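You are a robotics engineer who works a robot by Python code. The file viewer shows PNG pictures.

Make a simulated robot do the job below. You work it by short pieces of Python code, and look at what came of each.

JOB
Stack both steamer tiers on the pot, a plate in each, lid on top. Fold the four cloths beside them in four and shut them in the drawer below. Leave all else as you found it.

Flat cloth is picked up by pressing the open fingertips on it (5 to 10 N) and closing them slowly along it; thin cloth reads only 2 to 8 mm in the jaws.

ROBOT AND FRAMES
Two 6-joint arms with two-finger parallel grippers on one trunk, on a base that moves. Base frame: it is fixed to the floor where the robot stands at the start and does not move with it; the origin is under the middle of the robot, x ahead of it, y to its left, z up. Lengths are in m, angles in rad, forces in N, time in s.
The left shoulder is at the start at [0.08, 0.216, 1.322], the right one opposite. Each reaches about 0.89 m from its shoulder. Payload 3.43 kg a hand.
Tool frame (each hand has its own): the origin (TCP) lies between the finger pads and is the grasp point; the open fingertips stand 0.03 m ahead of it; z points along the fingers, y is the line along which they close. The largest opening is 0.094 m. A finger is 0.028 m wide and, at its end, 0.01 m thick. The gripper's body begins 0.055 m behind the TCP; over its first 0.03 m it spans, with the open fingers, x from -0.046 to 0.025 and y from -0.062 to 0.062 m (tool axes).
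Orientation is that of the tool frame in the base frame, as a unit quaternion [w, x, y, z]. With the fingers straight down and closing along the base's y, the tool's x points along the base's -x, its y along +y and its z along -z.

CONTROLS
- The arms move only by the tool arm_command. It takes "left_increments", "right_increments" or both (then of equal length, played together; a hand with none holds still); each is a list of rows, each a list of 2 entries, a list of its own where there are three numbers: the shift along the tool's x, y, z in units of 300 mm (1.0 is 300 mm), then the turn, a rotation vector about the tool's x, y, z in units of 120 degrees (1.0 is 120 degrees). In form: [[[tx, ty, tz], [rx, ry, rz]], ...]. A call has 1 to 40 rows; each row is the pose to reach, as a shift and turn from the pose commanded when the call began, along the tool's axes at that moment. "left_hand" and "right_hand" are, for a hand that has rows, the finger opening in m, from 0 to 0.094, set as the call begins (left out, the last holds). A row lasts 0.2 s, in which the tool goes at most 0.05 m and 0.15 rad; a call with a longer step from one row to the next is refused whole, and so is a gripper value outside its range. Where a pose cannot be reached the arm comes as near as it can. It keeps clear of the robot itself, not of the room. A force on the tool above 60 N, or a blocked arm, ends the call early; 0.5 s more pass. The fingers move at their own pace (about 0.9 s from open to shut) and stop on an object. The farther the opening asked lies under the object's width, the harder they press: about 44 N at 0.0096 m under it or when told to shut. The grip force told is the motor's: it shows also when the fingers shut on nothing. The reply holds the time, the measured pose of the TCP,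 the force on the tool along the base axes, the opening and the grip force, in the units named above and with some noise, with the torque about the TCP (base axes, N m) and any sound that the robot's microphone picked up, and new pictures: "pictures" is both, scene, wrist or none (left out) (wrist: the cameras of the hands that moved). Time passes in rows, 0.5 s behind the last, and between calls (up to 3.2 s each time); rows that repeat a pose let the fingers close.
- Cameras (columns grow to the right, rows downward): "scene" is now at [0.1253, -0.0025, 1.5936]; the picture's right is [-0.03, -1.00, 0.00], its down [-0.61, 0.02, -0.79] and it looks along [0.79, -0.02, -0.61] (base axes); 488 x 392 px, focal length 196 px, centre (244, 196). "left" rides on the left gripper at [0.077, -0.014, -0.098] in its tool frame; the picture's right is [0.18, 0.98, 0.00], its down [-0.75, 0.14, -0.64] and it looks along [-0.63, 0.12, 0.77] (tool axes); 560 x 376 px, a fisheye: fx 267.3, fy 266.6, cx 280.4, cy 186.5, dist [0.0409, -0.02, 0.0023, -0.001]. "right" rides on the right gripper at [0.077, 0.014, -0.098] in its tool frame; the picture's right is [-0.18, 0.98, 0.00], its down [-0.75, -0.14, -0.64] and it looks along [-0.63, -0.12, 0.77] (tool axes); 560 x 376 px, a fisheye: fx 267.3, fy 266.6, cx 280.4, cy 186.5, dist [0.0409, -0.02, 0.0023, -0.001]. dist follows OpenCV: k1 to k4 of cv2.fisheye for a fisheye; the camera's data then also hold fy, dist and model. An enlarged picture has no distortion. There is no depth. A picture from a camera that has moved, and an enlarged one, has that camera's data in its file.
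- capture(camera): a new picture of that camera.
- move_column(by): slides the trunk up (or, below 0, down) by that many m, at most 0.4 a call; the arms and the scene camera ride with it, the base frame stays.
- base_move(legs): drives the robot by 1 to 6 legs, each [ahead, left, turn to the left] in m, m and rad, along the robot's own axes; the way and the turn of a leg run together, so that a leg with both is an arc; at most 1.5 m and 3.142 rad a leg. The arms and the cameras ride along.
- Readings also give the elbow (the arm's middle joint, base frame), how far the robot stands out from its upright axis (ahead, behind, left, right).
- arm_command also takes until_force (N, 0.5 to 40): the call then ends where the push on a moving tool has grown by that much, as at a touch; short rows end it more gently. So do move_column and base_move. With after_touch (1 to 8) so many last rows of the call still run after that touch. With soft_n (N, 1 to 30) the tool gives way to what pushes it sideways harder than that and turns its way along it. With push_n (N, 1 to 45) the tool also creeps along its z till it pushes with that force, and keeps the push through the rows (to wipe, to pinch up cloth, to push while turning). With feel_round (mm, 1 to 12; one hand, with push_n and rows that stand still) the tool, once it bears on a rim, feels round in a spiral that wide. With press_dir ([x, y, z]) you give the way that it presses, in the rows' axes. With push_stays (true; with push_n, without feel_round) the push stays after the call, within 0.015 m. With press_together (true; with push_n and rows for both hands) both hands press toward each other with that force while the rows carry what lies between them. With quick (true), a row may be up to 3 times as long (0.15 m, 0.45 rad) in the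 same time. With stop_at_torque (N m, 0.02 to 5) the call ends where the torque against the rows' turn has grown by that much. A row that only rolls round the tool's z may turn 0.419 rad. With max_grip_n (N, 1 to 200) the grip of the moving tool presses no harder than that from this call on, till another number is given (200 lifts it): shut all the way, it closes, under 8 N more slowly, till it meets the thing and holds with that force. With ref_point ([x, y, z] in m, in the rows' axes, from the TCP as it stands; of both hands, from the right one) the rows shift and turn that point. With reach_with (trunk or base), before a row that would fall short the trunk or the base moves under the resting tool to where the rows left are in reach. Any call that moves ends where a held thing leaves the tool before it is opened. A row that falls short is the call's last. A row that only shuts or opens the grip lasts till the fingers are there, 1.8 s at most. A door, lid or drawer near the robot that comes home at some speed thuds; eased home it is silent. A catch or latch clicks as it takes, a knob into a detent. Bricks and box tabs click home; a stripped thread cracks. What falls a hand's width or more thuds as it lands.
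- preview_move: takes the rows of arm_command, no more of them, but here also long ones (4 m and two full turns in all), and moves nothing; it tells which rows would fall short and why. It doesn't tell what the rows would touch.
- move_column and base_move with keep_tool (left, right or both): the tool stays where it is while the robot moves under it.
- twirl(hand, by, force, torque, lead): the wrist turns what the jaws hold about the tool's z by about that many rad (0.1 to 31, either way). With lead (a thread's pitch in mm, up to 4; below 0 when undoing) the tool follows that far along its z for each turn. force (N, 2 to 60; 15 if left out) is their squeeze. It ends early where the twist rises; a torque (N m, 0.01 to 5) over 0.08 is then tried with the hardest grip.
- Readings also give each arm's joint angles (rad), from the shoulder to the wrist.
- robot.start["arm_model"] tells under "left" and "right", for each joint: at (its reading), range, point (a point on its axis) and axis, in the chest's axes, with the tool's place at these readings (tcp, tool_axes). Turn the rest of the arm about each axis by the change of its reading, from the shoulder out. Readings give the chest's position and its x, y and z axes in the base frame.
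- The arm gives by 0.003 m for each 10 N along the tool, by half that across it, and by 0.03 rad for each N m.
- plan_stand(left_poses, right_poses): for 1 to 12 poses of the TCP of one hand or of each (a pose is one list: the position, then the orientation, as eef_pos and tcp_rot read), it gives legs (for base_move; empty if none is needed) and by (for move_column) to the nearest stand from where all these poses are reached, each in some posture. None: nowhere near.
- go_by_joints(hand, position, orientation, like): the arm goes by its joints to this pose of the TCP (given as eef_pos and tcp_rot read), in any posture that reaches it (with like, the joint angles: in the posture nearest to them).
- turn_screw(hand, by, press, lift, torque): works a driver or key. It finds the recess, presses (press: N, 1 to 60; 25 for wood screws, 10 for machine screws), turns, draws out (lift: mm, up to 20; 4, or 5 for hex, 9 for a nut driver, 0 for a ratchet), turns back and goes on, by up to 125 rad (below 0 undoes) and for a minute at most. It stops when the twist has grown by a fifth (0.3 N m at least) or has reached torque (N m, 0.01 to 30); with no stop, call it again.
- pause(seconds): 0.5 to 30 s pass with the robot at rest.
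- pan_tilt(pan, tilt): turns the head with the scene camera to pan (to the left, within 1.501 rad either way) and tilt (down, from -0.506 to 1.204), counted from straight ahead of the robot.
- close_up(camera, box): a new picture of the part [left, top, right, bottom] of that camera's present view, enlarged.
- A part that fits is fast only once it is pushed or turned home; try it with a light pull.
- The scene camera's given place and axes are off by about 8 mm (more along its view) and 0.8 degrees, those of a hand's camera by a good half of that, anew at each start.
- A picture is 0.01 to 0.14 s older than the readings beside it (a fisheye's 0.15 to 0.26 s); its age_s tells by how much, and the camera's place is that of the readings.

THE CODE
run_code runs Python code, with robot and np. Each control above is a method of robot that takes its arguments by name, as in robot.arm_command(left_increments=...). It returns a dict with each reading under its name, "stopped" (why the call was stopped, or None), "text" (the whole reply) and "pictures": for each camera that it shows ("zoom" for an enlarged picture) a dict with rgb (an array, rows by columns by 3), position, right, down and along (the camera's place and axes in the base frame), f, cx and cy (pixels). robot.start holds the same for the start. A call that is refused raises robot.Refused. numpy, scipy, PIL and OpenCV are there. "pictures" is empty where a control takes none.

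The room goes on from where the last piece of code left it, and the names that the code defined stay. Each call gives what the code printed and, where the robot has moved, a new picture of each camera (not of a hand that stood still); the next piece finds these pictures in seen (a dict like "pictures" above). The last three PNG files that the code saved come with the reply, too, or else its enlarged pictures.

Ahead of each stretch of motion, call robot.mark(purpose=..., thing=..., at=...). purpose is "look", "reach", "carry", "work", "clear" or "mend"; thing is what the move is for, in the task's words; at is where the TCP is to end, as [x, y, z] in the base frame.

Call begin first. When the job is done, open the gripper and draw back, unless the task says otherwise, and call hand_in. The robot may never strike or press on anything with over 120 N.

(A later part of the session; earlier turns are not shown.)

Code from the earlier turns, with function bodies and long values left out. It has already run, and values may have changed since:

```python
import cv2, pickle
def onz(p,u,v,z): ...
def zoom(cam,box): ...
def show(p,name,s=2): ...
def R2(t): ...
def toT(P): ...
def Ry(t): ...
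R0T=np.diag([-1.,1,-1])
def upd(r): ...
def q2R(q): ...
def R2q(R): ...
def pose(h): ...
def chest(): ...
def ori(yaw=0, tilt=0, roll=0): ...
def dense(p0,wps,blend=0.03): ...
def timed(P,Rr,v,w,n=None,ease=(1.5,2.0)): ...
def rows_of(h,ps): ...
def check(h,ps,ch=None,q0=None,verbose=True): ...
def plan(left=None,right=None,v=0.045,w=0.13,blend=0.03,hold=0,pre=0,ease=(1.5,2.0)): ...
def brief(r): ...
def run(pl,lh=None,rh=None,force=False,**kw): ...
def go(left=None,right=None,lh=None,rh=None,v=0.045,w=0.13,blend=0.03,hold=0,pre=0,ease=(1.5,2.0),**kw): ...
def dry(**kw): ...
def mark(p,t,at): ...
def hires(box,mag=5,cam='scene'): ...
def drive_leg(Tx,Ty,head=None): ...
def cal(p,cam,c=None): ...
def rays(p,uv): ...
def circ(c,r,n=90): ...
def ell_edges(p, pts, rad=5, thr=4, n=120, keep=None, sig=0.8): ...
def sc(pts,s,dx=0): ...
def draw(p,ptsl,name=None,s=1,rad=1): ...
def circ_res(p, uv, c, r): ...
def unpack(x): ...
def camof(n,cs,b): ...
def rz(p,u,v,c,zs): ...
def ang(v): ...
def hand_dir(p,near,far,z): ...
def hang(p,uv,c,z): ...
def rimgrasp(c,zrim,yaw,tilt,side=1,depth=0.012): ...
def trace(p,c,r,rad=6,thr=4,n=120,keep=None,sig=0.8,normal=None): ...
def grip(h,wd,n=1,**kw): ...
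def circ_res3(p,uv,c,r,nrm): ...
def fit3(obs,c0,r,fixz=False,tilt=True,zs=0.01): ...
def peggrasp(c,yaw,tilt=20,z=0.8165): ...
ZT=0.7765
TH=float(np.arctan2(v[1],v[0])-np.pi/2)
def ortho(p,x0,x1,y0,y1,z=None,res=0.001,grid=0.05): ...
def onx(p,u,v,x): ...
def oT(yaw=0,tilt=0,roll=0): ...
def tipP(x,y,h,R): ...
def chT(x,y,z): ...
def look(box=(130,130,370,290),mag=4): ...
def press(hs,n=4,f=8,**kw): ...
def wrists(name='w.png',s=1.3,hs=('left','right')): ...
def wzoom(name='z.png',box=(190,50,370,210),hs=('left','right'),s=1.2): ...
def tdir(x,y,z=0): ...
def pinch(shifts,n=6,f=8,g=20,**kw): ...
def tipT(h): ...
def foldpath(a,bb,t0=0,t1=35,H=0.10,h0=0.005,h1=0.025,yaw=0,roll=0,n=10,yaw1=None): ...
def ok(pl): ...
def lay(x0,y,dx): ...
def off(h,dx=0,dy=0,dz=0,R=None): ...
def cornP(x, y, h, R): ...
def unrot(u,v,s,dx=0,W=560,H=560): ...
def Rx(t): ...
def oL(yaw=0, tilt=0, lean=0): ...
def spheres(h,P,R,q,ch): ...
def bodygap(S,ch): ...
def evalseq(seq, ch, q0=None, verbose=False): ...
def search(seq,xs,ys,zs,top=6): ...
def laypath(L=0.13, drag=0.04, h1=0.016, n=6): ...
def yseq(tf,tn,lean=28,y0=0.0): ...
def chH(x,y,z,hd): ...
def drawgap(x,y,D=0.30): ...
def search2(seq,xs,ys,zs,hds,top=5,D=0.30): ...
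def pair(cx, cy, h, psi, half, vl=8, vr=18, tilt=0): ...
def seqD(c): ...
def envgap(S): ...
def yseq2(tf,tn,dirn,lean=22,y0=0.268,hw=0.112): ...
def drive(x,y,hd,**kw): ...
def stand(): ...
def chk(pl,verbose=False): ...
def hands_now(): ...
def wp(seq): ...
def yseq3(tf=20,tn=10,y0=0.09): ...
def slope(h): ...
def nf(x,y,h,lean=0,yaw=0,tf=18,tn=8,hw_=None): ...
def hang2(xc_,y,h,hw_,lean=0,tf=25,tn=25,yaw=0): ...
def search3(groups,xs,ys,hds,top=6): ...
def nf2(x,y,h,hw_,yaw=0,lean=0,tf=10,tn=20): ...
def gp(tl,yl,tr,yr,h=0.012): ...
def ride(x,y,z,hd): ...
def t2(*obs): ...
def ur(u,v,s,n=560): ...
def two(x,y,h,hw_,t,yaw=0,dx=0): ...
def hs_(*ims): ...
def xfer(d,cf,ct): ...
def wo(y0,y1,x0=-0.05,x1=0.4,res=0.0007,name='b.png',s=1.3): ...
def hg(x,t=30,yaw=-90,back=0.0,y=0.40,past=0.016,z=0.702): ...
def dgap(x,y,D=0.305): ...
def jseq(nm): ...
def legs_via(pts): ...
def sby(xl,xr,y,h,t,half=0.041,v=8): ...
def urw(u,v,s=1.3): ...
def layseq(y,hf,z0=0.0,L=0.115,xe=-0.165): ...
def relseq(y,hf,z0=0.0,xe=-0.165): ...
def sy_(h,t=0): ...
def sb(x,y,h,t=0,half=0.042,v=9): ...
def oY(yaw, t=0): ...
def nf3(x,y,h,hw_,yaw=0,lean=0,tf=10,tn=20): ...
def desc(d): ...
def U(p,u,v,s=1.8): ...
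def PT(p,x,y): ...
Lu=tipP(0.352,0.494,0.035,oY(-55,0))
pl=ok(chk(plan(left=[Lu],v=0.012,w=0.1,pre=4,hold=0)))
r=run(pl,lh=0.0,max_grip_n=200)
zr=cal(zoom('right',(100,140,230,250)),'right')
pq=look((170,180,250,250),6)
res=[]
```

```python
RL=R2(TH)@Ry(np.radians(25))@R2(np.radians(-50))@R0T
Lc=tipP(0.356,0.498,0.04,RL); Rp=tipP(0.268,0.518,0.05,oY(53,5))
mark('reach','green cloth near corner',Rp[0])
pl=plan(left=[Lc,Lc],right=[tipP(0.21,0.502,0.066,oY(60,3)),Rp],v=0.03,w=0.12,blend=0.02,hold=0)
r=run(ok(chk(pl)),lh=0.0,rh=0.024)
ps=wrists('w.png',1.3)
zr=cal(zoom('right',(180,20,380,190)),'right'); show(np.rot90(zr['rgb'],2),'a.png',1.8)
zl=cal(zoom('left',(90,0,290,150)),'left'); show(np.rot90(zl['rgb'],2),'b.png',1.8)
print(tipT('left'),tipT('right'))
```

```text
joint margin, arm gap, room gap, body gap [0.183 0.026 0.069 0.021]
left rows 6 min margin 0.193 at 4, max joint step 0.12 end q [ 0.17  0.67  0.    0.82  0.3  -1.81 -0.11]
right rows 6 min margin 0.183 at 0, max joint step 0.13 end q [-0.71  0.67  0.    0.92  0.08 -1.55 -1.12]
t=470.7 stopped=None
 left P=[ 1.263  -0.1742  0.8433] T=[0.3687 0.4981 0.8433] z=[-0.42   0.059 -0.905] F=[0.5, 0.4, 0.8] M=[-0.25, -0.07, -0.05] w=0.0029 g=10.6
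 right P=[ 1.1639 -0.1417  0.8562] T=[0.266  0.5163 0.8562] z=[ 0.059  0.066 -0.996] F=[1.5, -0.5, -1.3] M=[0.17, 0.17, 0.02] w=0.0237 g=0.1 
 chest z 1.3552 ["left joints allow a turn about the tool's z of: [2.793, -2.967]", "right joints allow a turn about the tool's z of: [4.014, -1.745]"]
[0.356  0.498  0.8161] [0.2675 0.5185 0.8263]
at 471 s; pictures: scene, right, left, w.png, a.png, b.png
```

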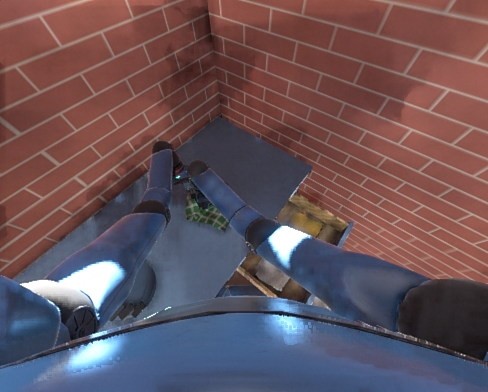

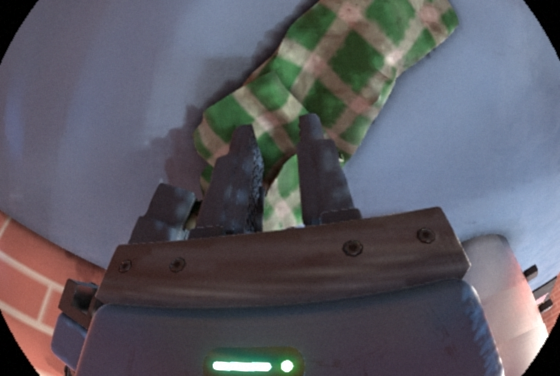

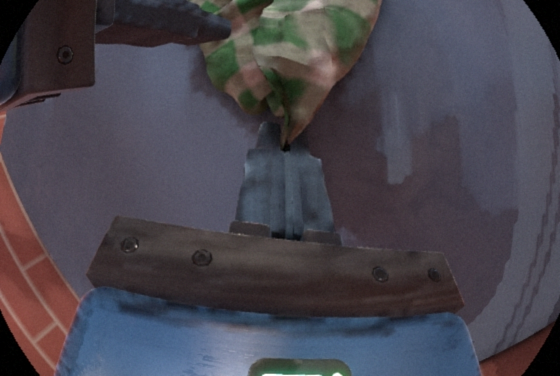

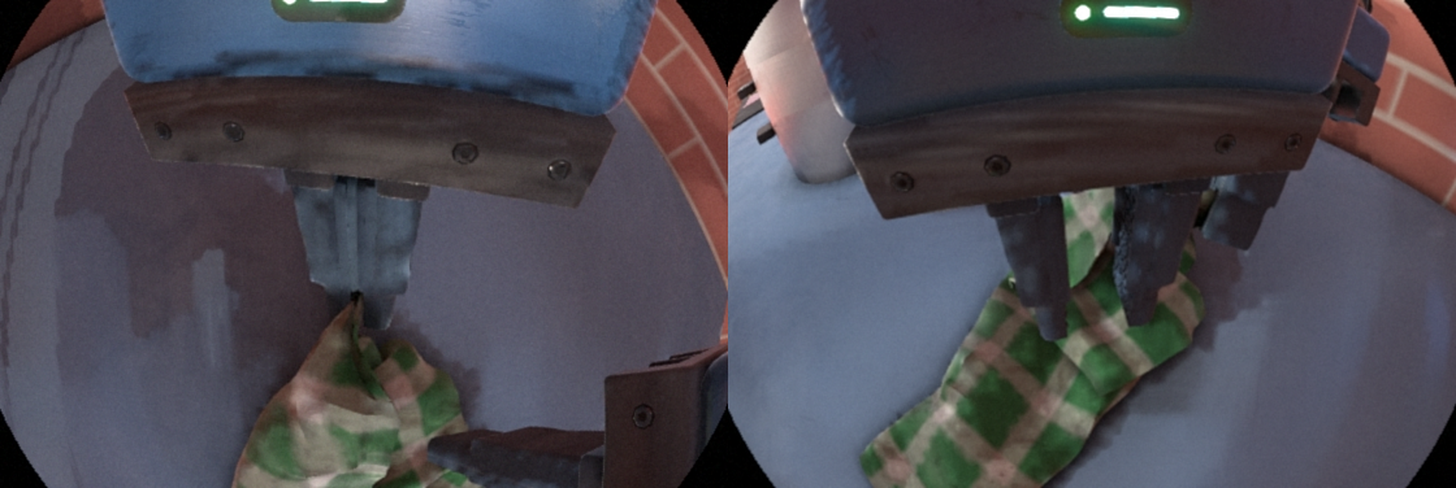

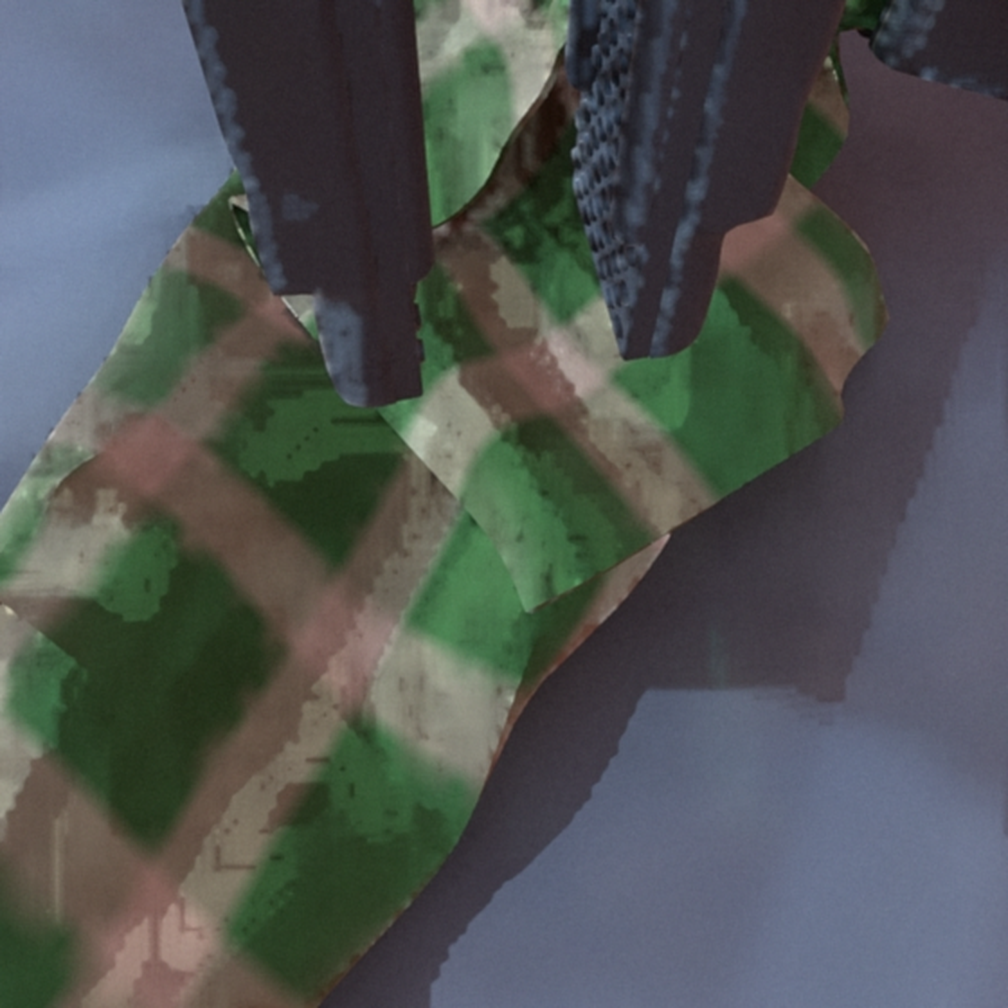

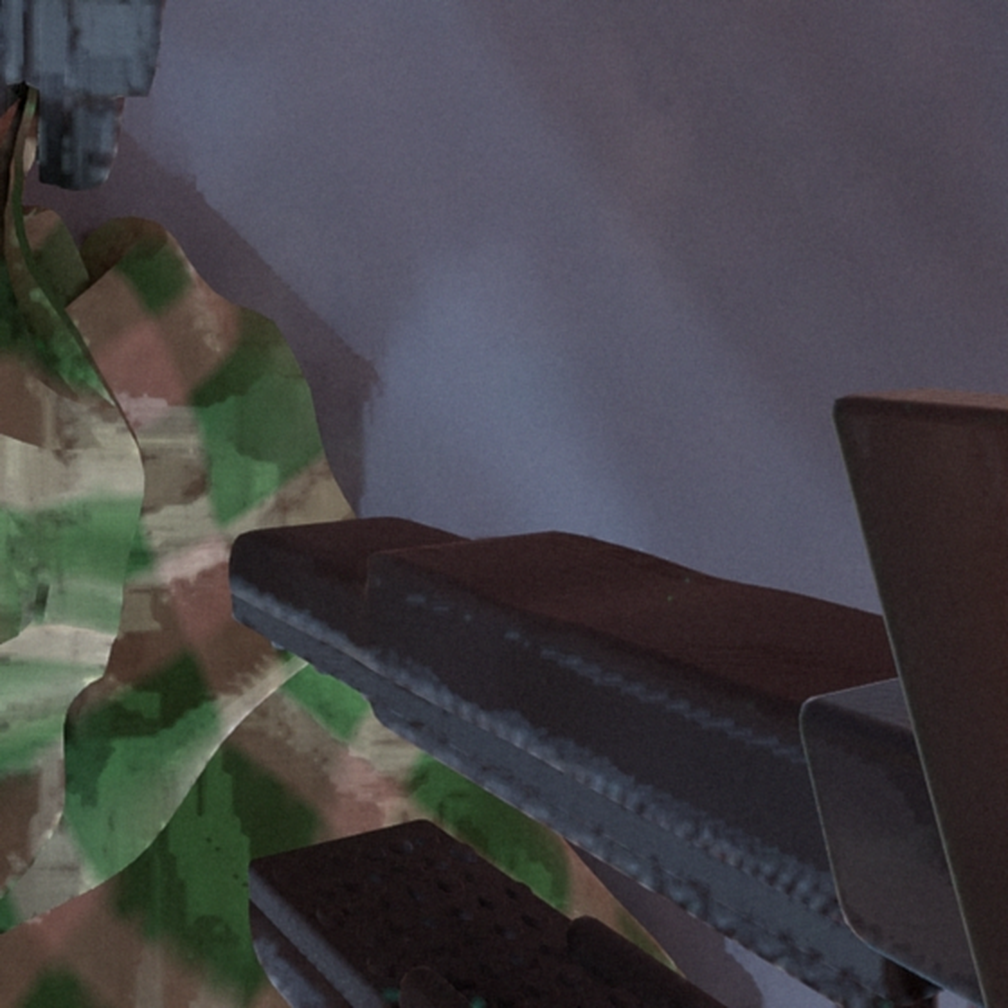

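```python
def onh(p,u,v,h,s=1.8): a,b=ur(u,v,s); return np.round(toT(onz(p,a,b,ZT+h))[:2],4)
for n_,uv in(('K2',(528,610)),('cross',(540,378)),('side',(718,500)),('held',(390,420)),('side2',(840,425))): print(n_,onh(zr,*uv,0.015))
t2(U(zr,540,378),U(zl,205,600))
def foot(im,x0,x1,y0,y1,res,cx,cy,yaw,w,col=(255,0,255)):
    a=np.radians(yaw); ex=np.array([np.cos(a),np.sin(a)]); ey=np.array([-np.sin(a),np.cos(a)])
    for s in(1,-1):
        pts=[np.array([cx,cy])+i*0.014*ex+s*(w/2+j*0.008)*ey for i,j in((-1,0),(1,0),(1,1),(-1,1))]
        cv2.polylines(im,[np.array([[(y1-q[1])/res,(x1-q[0])/res] for q in pts],np.int32)],True,col,1,cv2.LINE_AA)
    return im
im=ortho(zr,0.22,0.34,0.46,0.58,z=ZT+0.015,res=0.00015,grid=0.01)
show(foot(im,0.22,0.34,0.46,0.58,0.00015,0.274,0.519,48,0.022),'a.png',1.1)
```

```text
K2 [0.2465 0.4935]
cross [0.2742 0.5154]
side [0.2764 0.4833]
held [0.2534 0.5278]
side2 [0.2985 0.4764]
[0.2722 0.5177 0.0163] [0.0031 0.0031]
at 471 s; pictures: a.png
```

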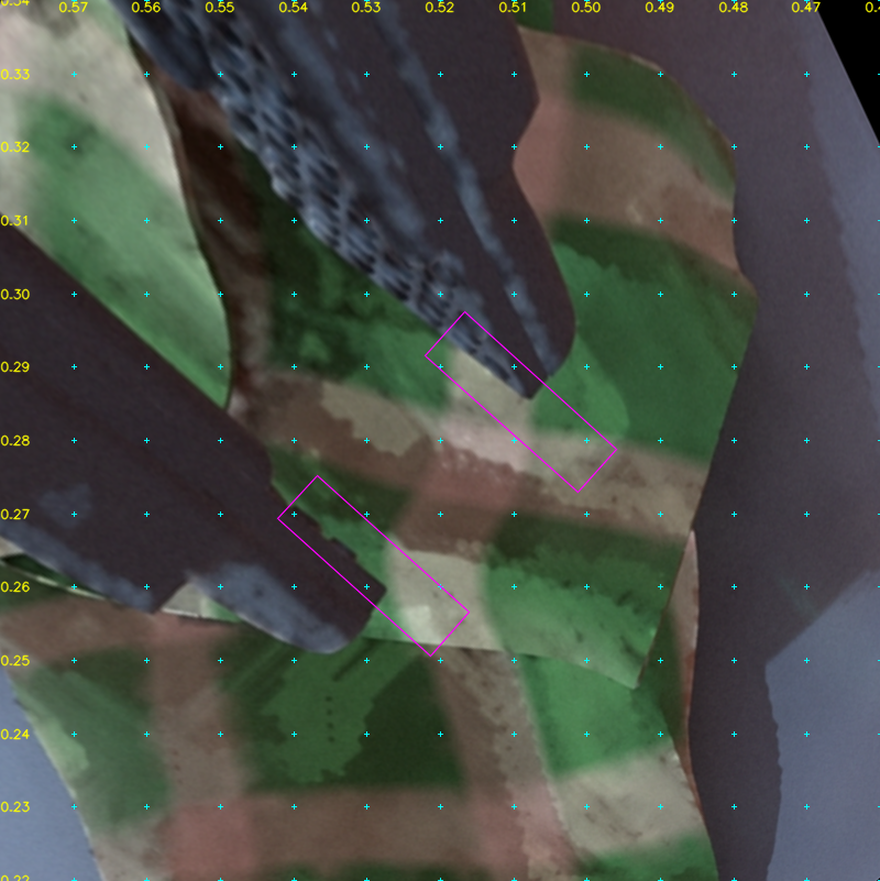

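```python
Rg=tipP(0.275,0.510,0.012,oY(41,2))
mark('reach','green cloth near corner',Rg[0])
r=run(ok(chk(plan(right=[tipP(0.275,0.510,0.028,oY(42,2)),Rg],v=0.018,w=0.1,blend=0.01,hold=0))),rh=0.0215) if False else run(ok(chk(plan(right=[tipP(0.275,0.510,0.028,oY(42,2)),Rg],v=0.018,w=0.1,blend=0.01,hold=0))))
r=press(['right'],4,6); print(tipT('right')[2]-ZT)
zr=cal(zoom('right',(180,20,380,190)),'right'); show(np.rot90(zr['rgb'],2),'a.png',1.5)
```

```text
joint margin, arm gap, room gap, body gap [0.197 0.015 0.085 0.025]
right rows 5 min margin 0.392 at 4, max joint step 0.10 end q [-0.72  0.77  0.    0.61  0.03 -1.36 -0.91]
t=472.5 stopped=None
 left P=[ 1.2631 -0.1742  0.8432] T=[0.3688 0.4981 0.8432] z=[-0.42   0.059 -0.905] F=[0.4, 0.4, 0.8] M=[-0.26, -0.06, -0.05] w=0.0029 g=10.6
 right P=[ 1.1703 -0.1496  0.8178] T=[0.2735 0.5094 0.8178] z=[ 0.026  0.018 -1.   ] F=[1.6, -0.3, 0.6] M=[0.09, 0.18, 0.16] w=0.0237 g=0.0 
 chest z 1.3552 ["right joints allow a turn about the tool's z of: [3.84, -2.094]"]
t=474.0 stopped=None
 left P=[ 1.2627 -0.174   0.8435] T=[0.3684 0.4982 0.8435] z=[-0.42   0.059 -0.906] F=[0.4, 0.4, 0.8] M=[-0.26, -0.05, -0.05] w=0.0029 g=10.3
 right P=[ 1.1712 -0.1496  0.8152] T=[0.2744 0.5095 0.8152] z=[ 0.027  0.016 -1.   ] F=[0.6, -0.4, 5.8] M=[0.12, 0.23, 0.16] w=0.0237 g=0.1 
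 chest z 1.3553 ["right joints allow a turn about the tool's z of: [3.84, -2.094]"]
0.008714459840941768
at 474 s; pictures: scene, right, a.png
```

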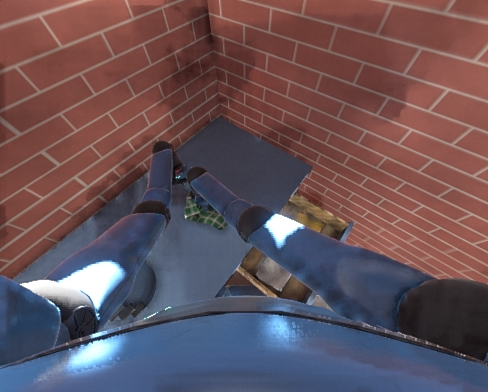

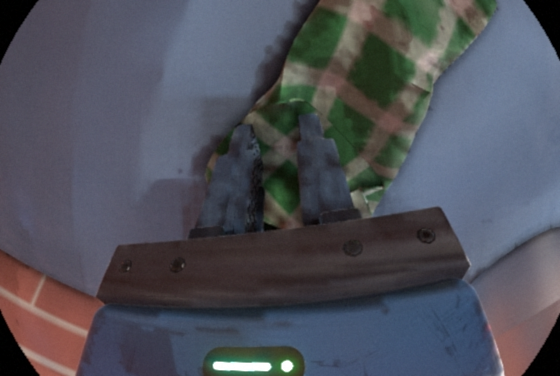

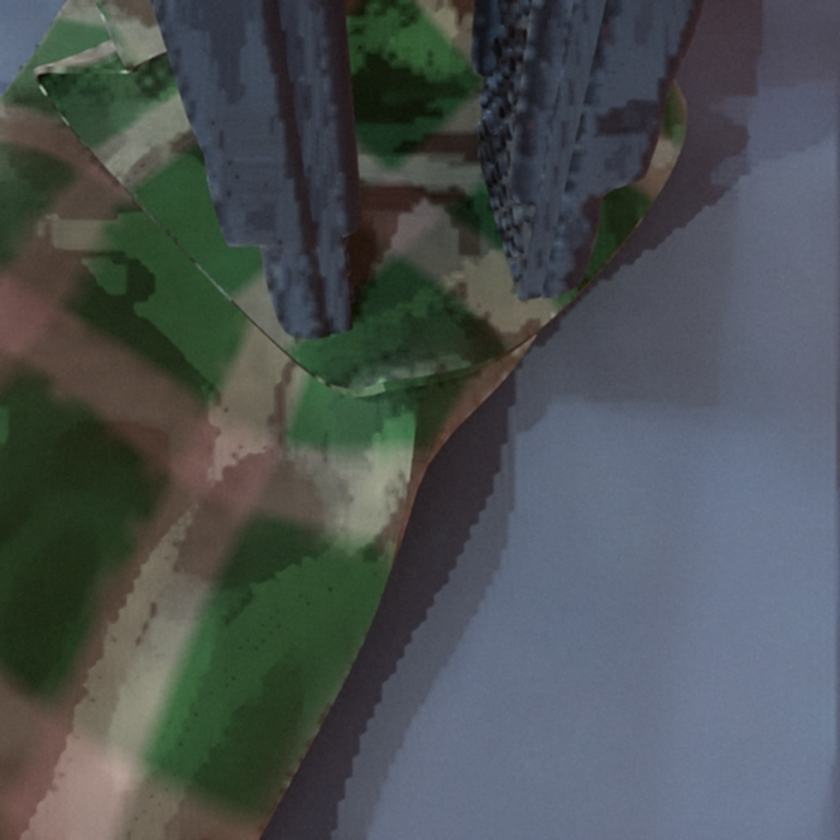

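```python
r=pinch({'right':(0,0)},n=7,f=6); print(tipT('right')[2]-ZT)
zr=cal(zoom('right',(180,20,380,190)),'right'); show(np.rot90(zr['rgb'],2),'a.png',1.5)
```

```text
t=477.1 stopped=None
 left P=[ 1.2627 -0.1738  0.8436] T=[0.3684 0.4984 0.8436] z=[-0.42   0.059 -0.905] F=[1.1, -0.2, 0.1] M=[-0.14, 0.1, -0.08] w=0.0029 g=10.5
 right P=[ 1.1714 -0.1492  0.8149] T=[0.2745 0.5099 0.8149] z=[ 0.035  0.017 -0.999] F=[1.9, 0.3, 5.9] M=[0.08, 0.31, 0.04] w=0.0016 g=22.2 
 chest z 1.3553 ["right joints allow a turn about the tool's z of: [3.84, -2.094]"]
0.008422184315688863
at 477 s; pictures: scene, right, a.png
```

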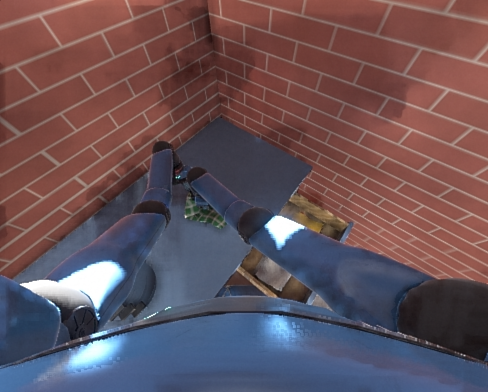

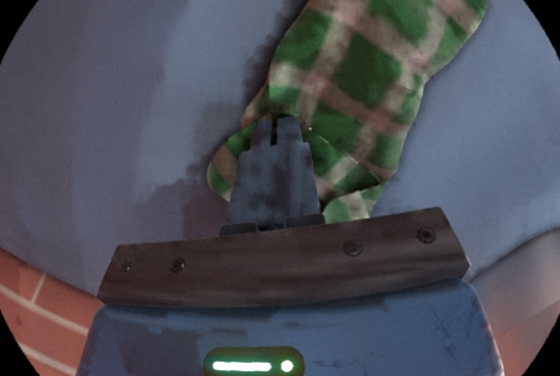

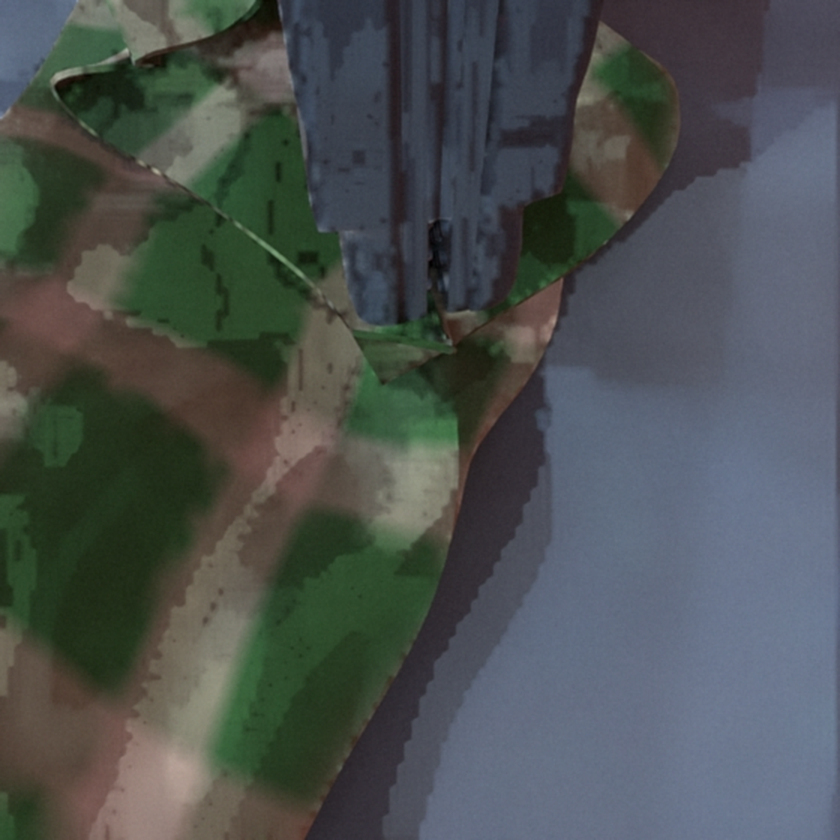

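```python
RL=R2(TH)@Ry(np.radians(15))@R2(np.radians(-40))@R0T
Lc=tipP(0.352,0.495,0.07,RL); Rp=tipP(0.225,0.495,0.062,oY(28,8))
mark('carry','green cloth',Rp[0])
pl=plan(left=[Lc],right=[tipP(0.268,0.508,0.032,oY(39,3)),Rp],v=0.02,w=0.1,blend=0.015,hold=0)
r=run(ok(chk(pl)),lh=0.0,rh=0.0,max_grip_n=200)
ps=wrists('w.png',1.3)
pq=look((170,160,260,250),6); show(pq['rgb'],'a.png',1.6)
```

```text
joint margin, arm gap, room gap, body gap [0.107 0.015 0.072 0.023]
left rows 6 min margin 0.107 at 5, max joint step 0.09 end q [ 0.11  0.55  0.    1.17  0.2  -1.9   0.14]
right rows 6 min margin 0.354 at 5, max joint step 0.18 end q [-0.65  0.48  0.    1.28  0.1  -1.65 -0.74]
t=478.8 stopped=None
 left P=[ 1.2542 -0.1769  0.875 ] T=[0.3604 0.4941 0.875 ] z=[-0.264  0.04  -0.964] F=[1.2, 1.4, -1.5] M=[-0.33, 0.19, -0.13] w=0.0029 g=10.9
 right P=[ 1.1161 -0.1587  0.8646] T=[0.2211 0.4927 0.8646] z=[ 0.125  0.05  -0.991] F=[2.1, -0.9, -0.7] M=[0.37, 0.27, 0.09] w=0.0010 g=43.7 
 chest z 1.3553 ["left joints allow a turn about the tool's z of: [3.142, -2.793]", "right joints allow a turn about the tool's z of: [3.665, -2.269]"]
at 479 s; pictures: scene, right, left, w.png, a.png
```

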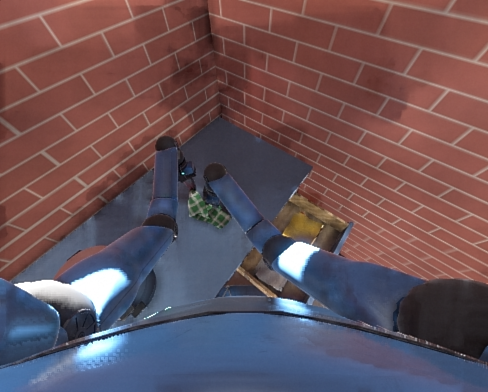

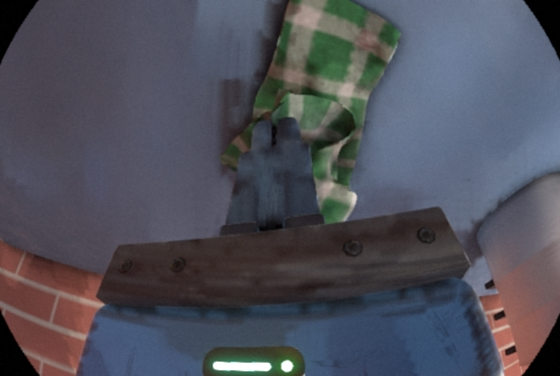

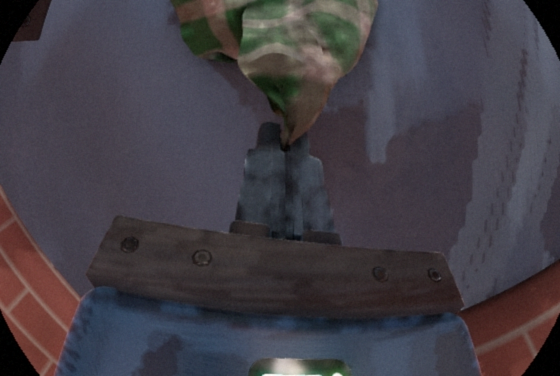

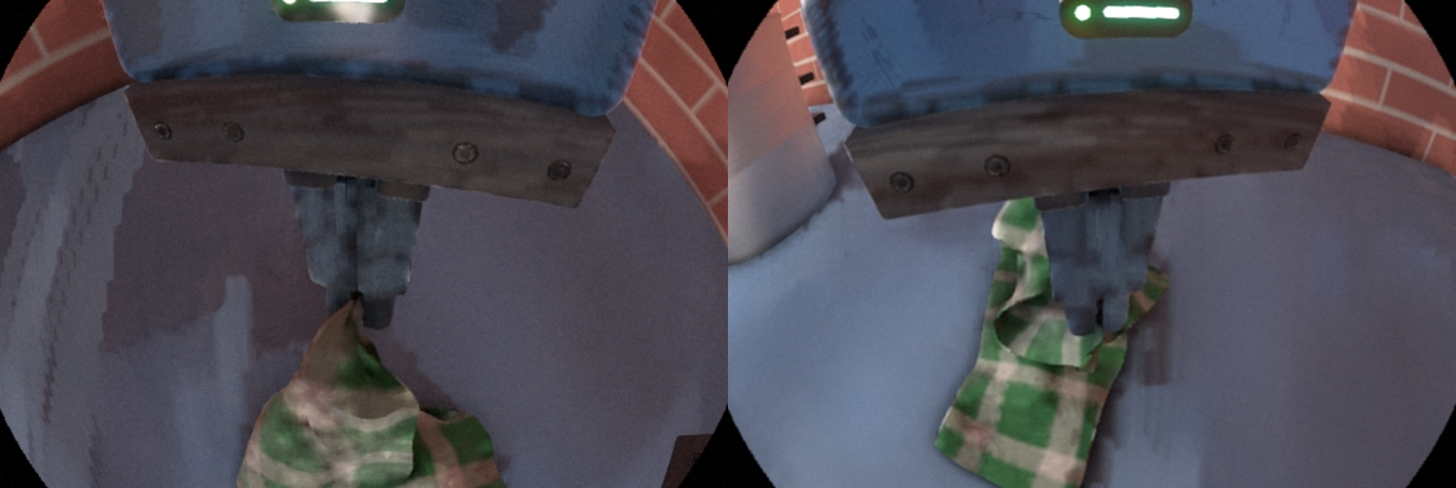

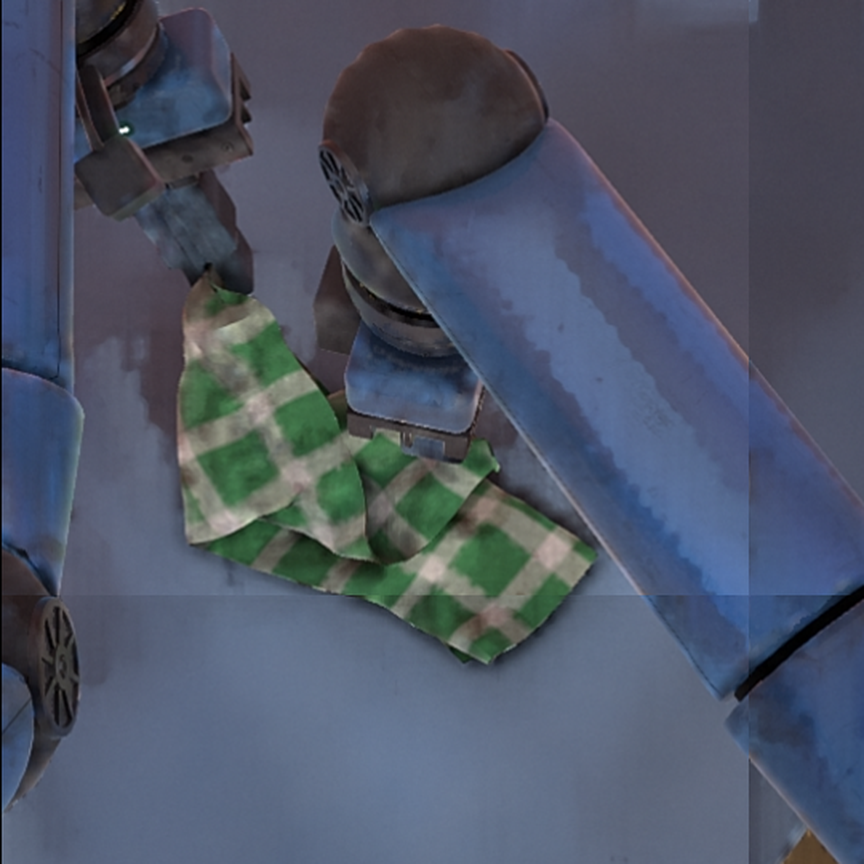

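```python
A0=nf3(0.178,0.44,0.171,0.118,0,-4,30,34)
RLm=R2(TH)@Ry(np.radians(-2))@R2(np.radians(-22))@R0T
Am={'left':tipP(0.322,0.475,0.105,RLm),'right':tipP(0.14,0.47,0.115,oY(14,20))}
mark('carry','green cloth',A0['right'][0]+[0,0,0.149])
pl=chk(plan(**wp([Am,A0]),v=0.03,w=0.12,blend=0.03,hold=0),verbose=True)
```

```text
[0.103 0.042 0.072 0.024] {'left': [0.1, 0.53, 0.0, 1.21, 0.19, -1.9, 0.18], 'right': [-0.64, 0.46, 0.0, 1.31, 0.1, -1.66, -0.73]}
[0.099 0.042 0.073 0.025] {'left': [0.07, 0.49, 0.0, 1.31, 0.14, -1.91, 0.29], 'right': [-0.61, 0.4, 0.0, 1.44, 0.12, -1.69, -0.7]}
[0.096 0.047 0.076 0.028] {'left': [0.02, 0.46, 0.0, 1.41, 0.08, -1.91, 0.4], 'right': [-0.58, 0.33, 0.0, 1.57, 0.15, -1.72, -0.67]}
[0.093 0.052 0.081 0.031] {'left': [-0.03, 0.43, 0.0, 1.48, 0.01, -1.91, 0.51], 'right': [-0.54, 0.26, 0.0, 1.7, 0.18, -1.73, -0.63]}
[0.094 0.06  0.087 0.033] {'left': [-0.08, 0.41, 0.0, 1.55, -0.06, -1.91, 0.61], 'right': [-0.51, 0.2, 0.0, 1.81, 0.2, -1.75, -0.6]}
[0.101 0.067 0.092 0.037] {'left': [-0.13, 0.4, 0.0, 1.6, -0.15, -1.91, 0.7], 'right': [-0.46, 0.14, 0.0, 1.92, 0.24, -1.75, -0.58]}
[0.108 0.075 0.098 0.04 ] {'left': [-0.19, 0.39, 0.0, 1.63, -0.24, -1.9, 0.78], 'right': [-0.41, 0.09, 0.0, 2.01, 0.28, -1.75, -0.55]}
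[0.111 0.083 0.105 0.044] {'left': [-0.25, 0.39, 0.0, 1.65, -0.34, -1.9, 0.86], 'right': [-0.35, 0.04, 0.0, 2.1, 0.32, -1.74, -0.53]}
[0.112 0.088 0.113 0.049] {'left': [-0.3, 0.39, 0.0, 1.66, -0.45, -1.9, 0.94], 'right': [-0.29, -0.01, 0.0, 2.18, 0.37, -1.73, -0.51]}
[0.111 0.089 0.119 0.048] {'left': [-0.34, 0.4, 0.0, 1.65, -0.52, -1.9, 1.0], 'right': [-0.25, -0.04, 0.0, 2.22, 0.4, -1.72, -0.5]}
[0.11  0.089 0.121 0.047] {'left': [-0.36, 0.41, 0.0, 1.65, -0.55, -1.9, 1.02], 'right': [-0.23, -0.05, 0.0, 2.24, 0.41, -1.72, -0.5]}
joint margin, arm gap, room gap, body gap [0.093 0.042 0.072 0.024]
at 479 s; pictures: none, as the robot has not moved
```

```python
r=run(ok(pl),lh=0.0,rh=0.0,max_grip_n=42)
r=upd(robot.move_column(by=1.504-chest()[0][2])); brief(r)
ps=wrists('w.png',1.3)
pq=look((160,130,330,280),4); show(pq['rgb'],'a.png',1.4)
print(tipT('left'),tipT('right'))
```

```text
left rows 11 min margin 0.093 at 3, max joint step 0.11 end q [-0.36  0.41  0.    1.65 -0.55 -1.9   1.02]
right rows 11 min margin 0.257 at 5, max joint step 0.14 end q [-0.23 -0.05  0.    2.24  0.41 -1.72 -0.5 ]
t=481.3 stopped=None
 left P=[ 1.1671 -0.2208  0.9735] T=[0.2803 0.4384 0.9735] z=[ 0.506 -0.011 -0.862] F=[0.0, -0.1, -1.7] M=[-0.02, -0.02, -0.13] w=0.0029 g=10.6
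 right P=[ 0.932  -0.1876  0.9723] T=[0.0429 0.4382 0.9723] z=[ 0.564 -0.021 -0.826] F=[2.9, -0.6, 1.3] M=[0.0, 0.55, 0.18] w=0.0010 g=43.8 
 chest z 1.3553 ["left joints allow a turn about the tool's z of: [4.014, -1.92]", "right joints allow a turn about the tool's z of: [3.491, -2.443]"]
t=484.1 stopped=None
 left P=[ 1.1667 -0.2205  1.1213] T=[0.2799 0.4387 1.1213] z=[ 0.504 -0.013 -0.863] F=[-0.3, 2.5, 0.5] M=[-0.31, -0.04, -0.22] w=0.0029 g=10.1
 right P=[ 0.9318 -0.1872  1.1204] T=[0.0426 0.4386 1.1204] z=[ 0.564 -0.021 -0.826] F=[2.2, -2.5, -0.4] M=[0.2, 0.34, 0.27] w=0.0010 g=43.9 
 chest z 1.5033 
[0.2949 0.4404 1.0954] [0.0595 0.4404 1.0956]
at 487 s; pictures: scene, right, left, w.png, a.png
```

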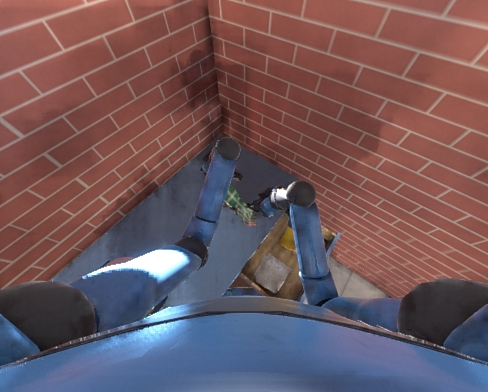

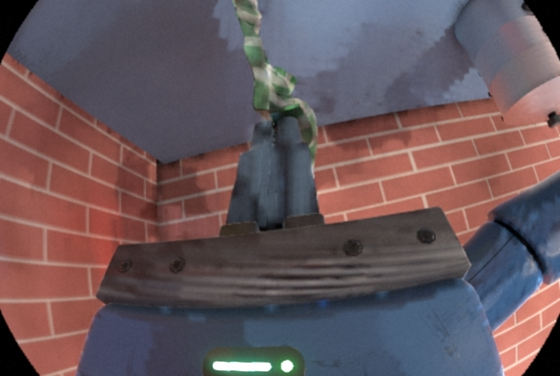

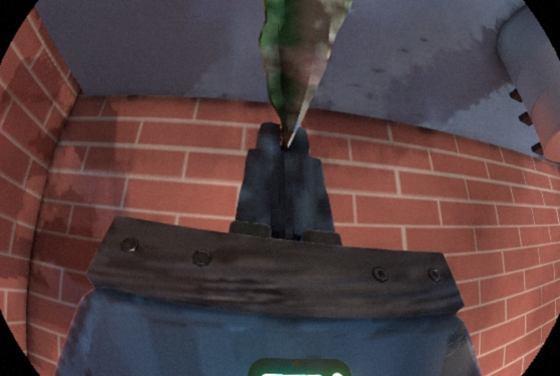

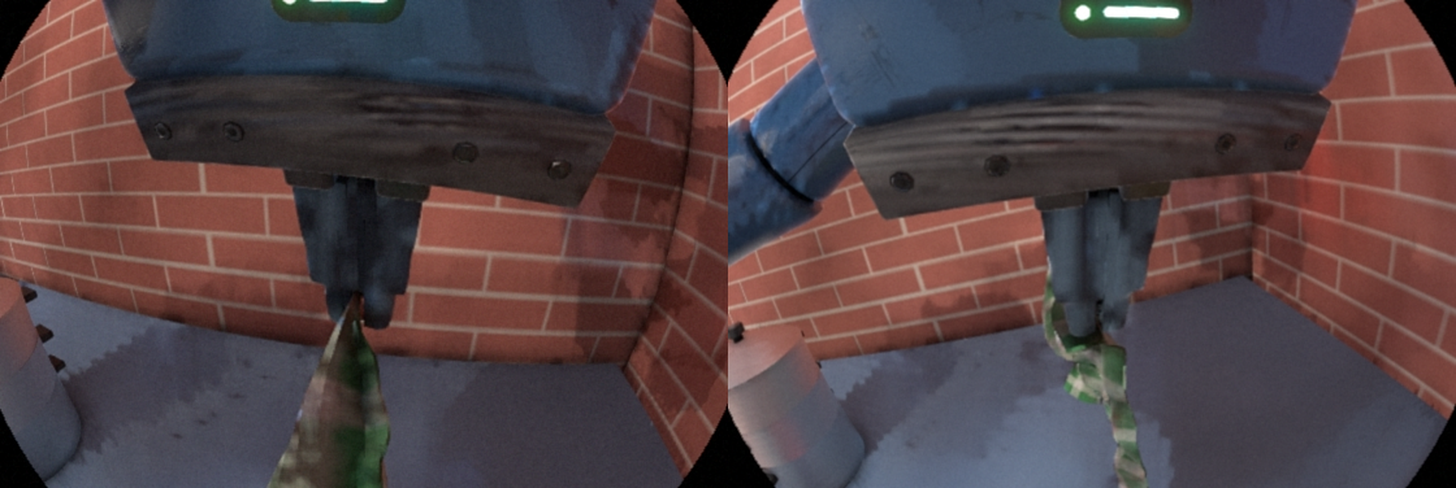

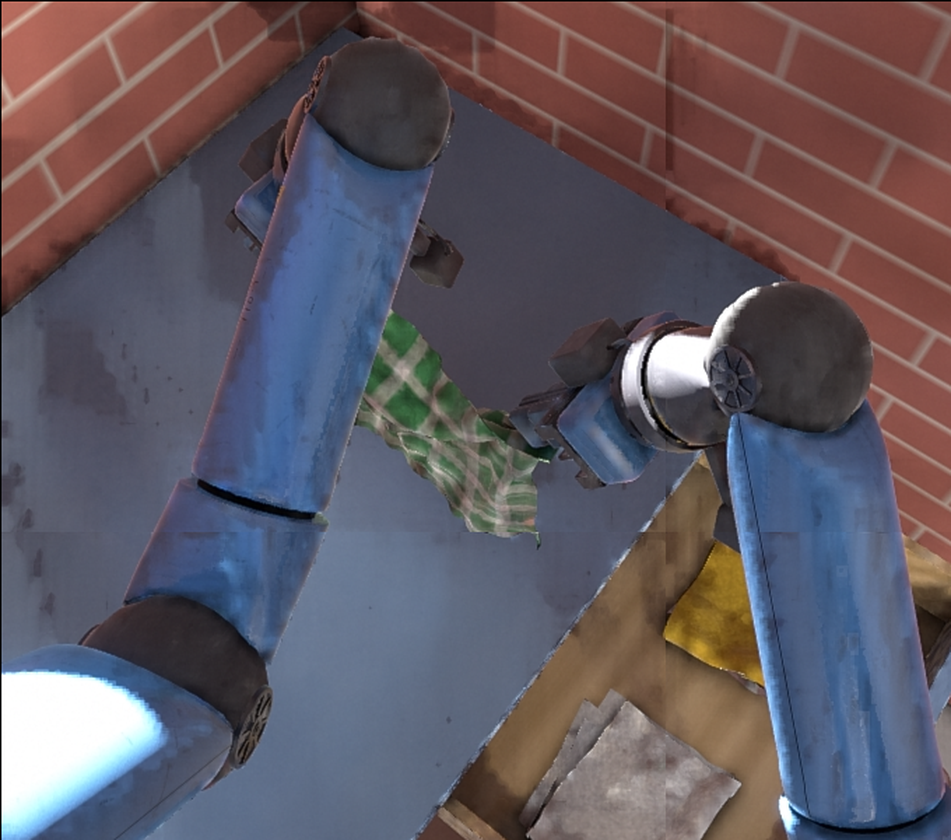

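```python
A1=nf3(0.181,0.442,0.312,0.129,0,-4,29,33)
mark('work','green cloth',A1['right'][0])
r=run(ok(chk(plan(**wp([A1]),v=0.006,hold=1))),until_force=6)
print(tipT('left'),tipT('right'),np.linalg.norm(tipT('left')-tipT('right')))
ps=wrists('w.png',1.3)
pq=look((200,160,290,250),6); show(pq['rgb'],'a.png',1.6)
```

```text
joint margin, arm gap, room gap, body gap [0.113 0.09  0.178 0.048]
left rows 6 min margin 0.113 at 0, max joint step 0.01 end q [-0.32  0.41  0.    1.63 -0.52 -1.87  1.01]
right rows 6 min margin 0.286 at 4, max joint step 0.01 end q [-0.23 -0.07  0.    2.24  0.4  -1.72 -0.51]
t=488.0 stopped=None
 left P=[ 1.1824 -0.2212  1.1156] T=[0.2955 0.4402 1.1156] z=[ 0.494 -0.011 -0.87 ] F=[-0.7, 1.2, -1.1] M=[-0.29, -0.08, -0.19] w=0.0029 g=10.4
 right P=[ 0.9255 -0.1844  1.1145] T=[0.036  0.4405 1.1145] z=[ 0.548 -0.018 -0.836] F=[1.8, -2.7, -0.2] M=[0.52, 0.18, 0.41] w=0.0010 g=44.3 
 chest z 1.5033 ["left joints allow a turn about the tool's z of: [4.014, -1.92]", "right joints allow a turn about the tool's z of: [3.491, -2.443]"]
[0.3102 0.4419 1.0895] [0.0524 0.4423 1.0894] 0.2578656699613731
at 489 s; pictures: scene, right, left, w.png, a.png
```

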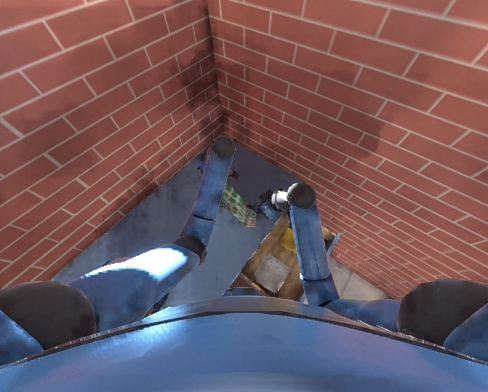

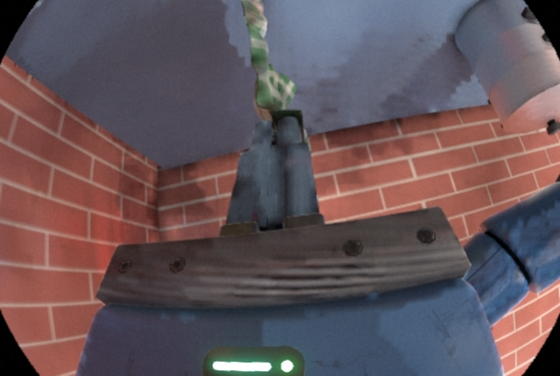

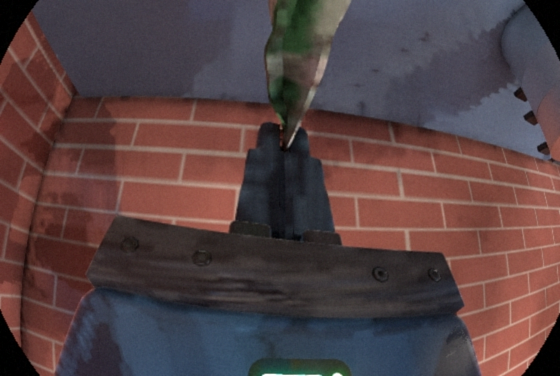

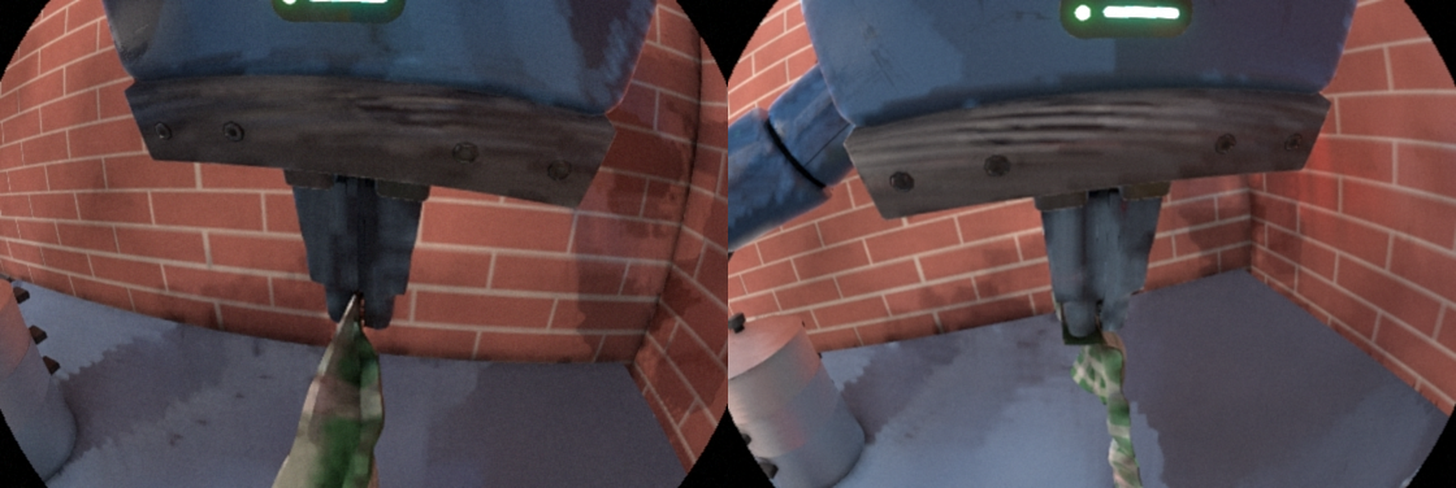

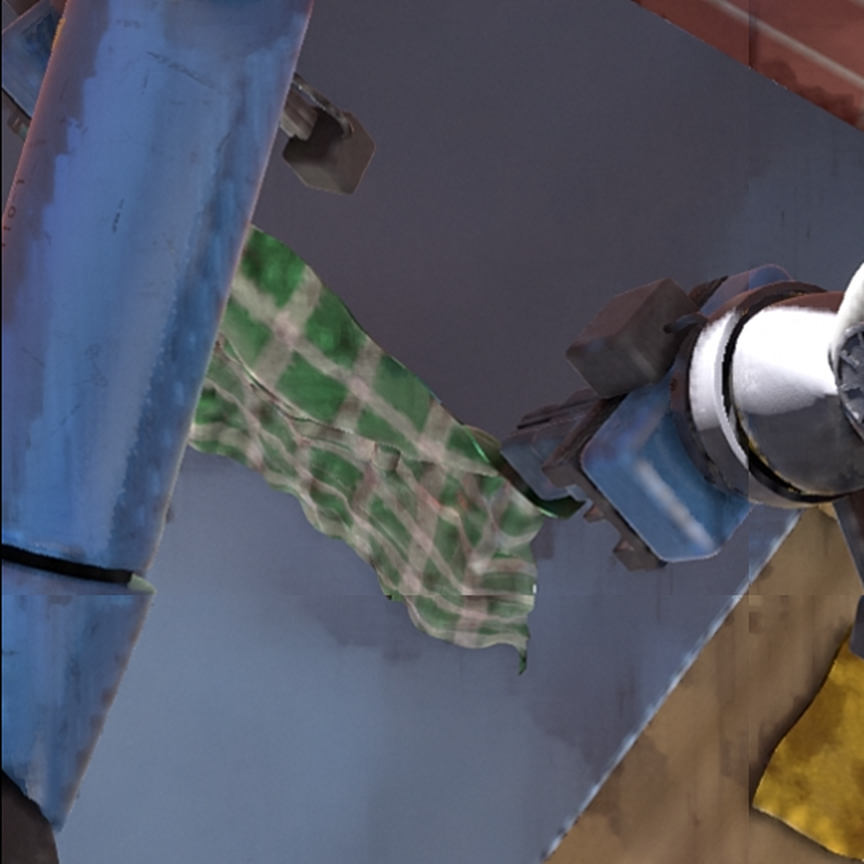

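```python
A1=nf3(0.184,0.443,0.308,0.1355,0,-4,28,33)
r=run(ok(chk(plan(**wp([A1]),v=0.003,hold=2))),until_force=5)
print(tipT('left'),tipT('right'),np.linalg.norm(tipT('left')-tipT('right')))
ps=wrists('w.png',1.3)
pq=look((200,160,290,250),6); show(pq['rgb'],'a.png',1.6)
```

```text
joint margin, arm gap, room gap, body gap [0.138 0.107 0.177 0.051]
left rows 8 min margin 0.138 at 0, max joint step 0.01 end q [-0.29  0.42  0.    1.61 -0.5  -1.86  1.  ]
right rows 8 min margin 0.285 at 0, max joint step 0.01 end q [-0.22 -0.09  0.    2.24  0.4  -1.71 -0.52]
t=490.4 stopped=None
 left P=[ 1.1922 -0.2217  1.1109] T=[0.3053 0.4411 1.1109] z=[ 0.471  0.002 -0.882] F=[-1.6, 1.9, -1.1] M=[-0.44, 0.13, -0.06] w=0.0029 g=10.5
 right P=[ 0.9225 -0.1836  1.1093] T=[0.0329 0.4409 1.1093] z=[ 0.549 -0.025 -0.835] F=[3.5, -2.9, -0.6] M=[0.42, 0.09, 0.4] w=0.0010 g=43.8 
 chest z 1.5033 ["left joints allow a turn about the tool's z of: [4.014, -1.92]", "right joints allow a turn about the tool's z of: [3.491, -2.443]"]
[0.3193 0.4431 1.0844] [0.0493 0.4424 1.0842] 0.26993958716647226
at 491 s; pictures: scene, right, left, w.png, a.png
```

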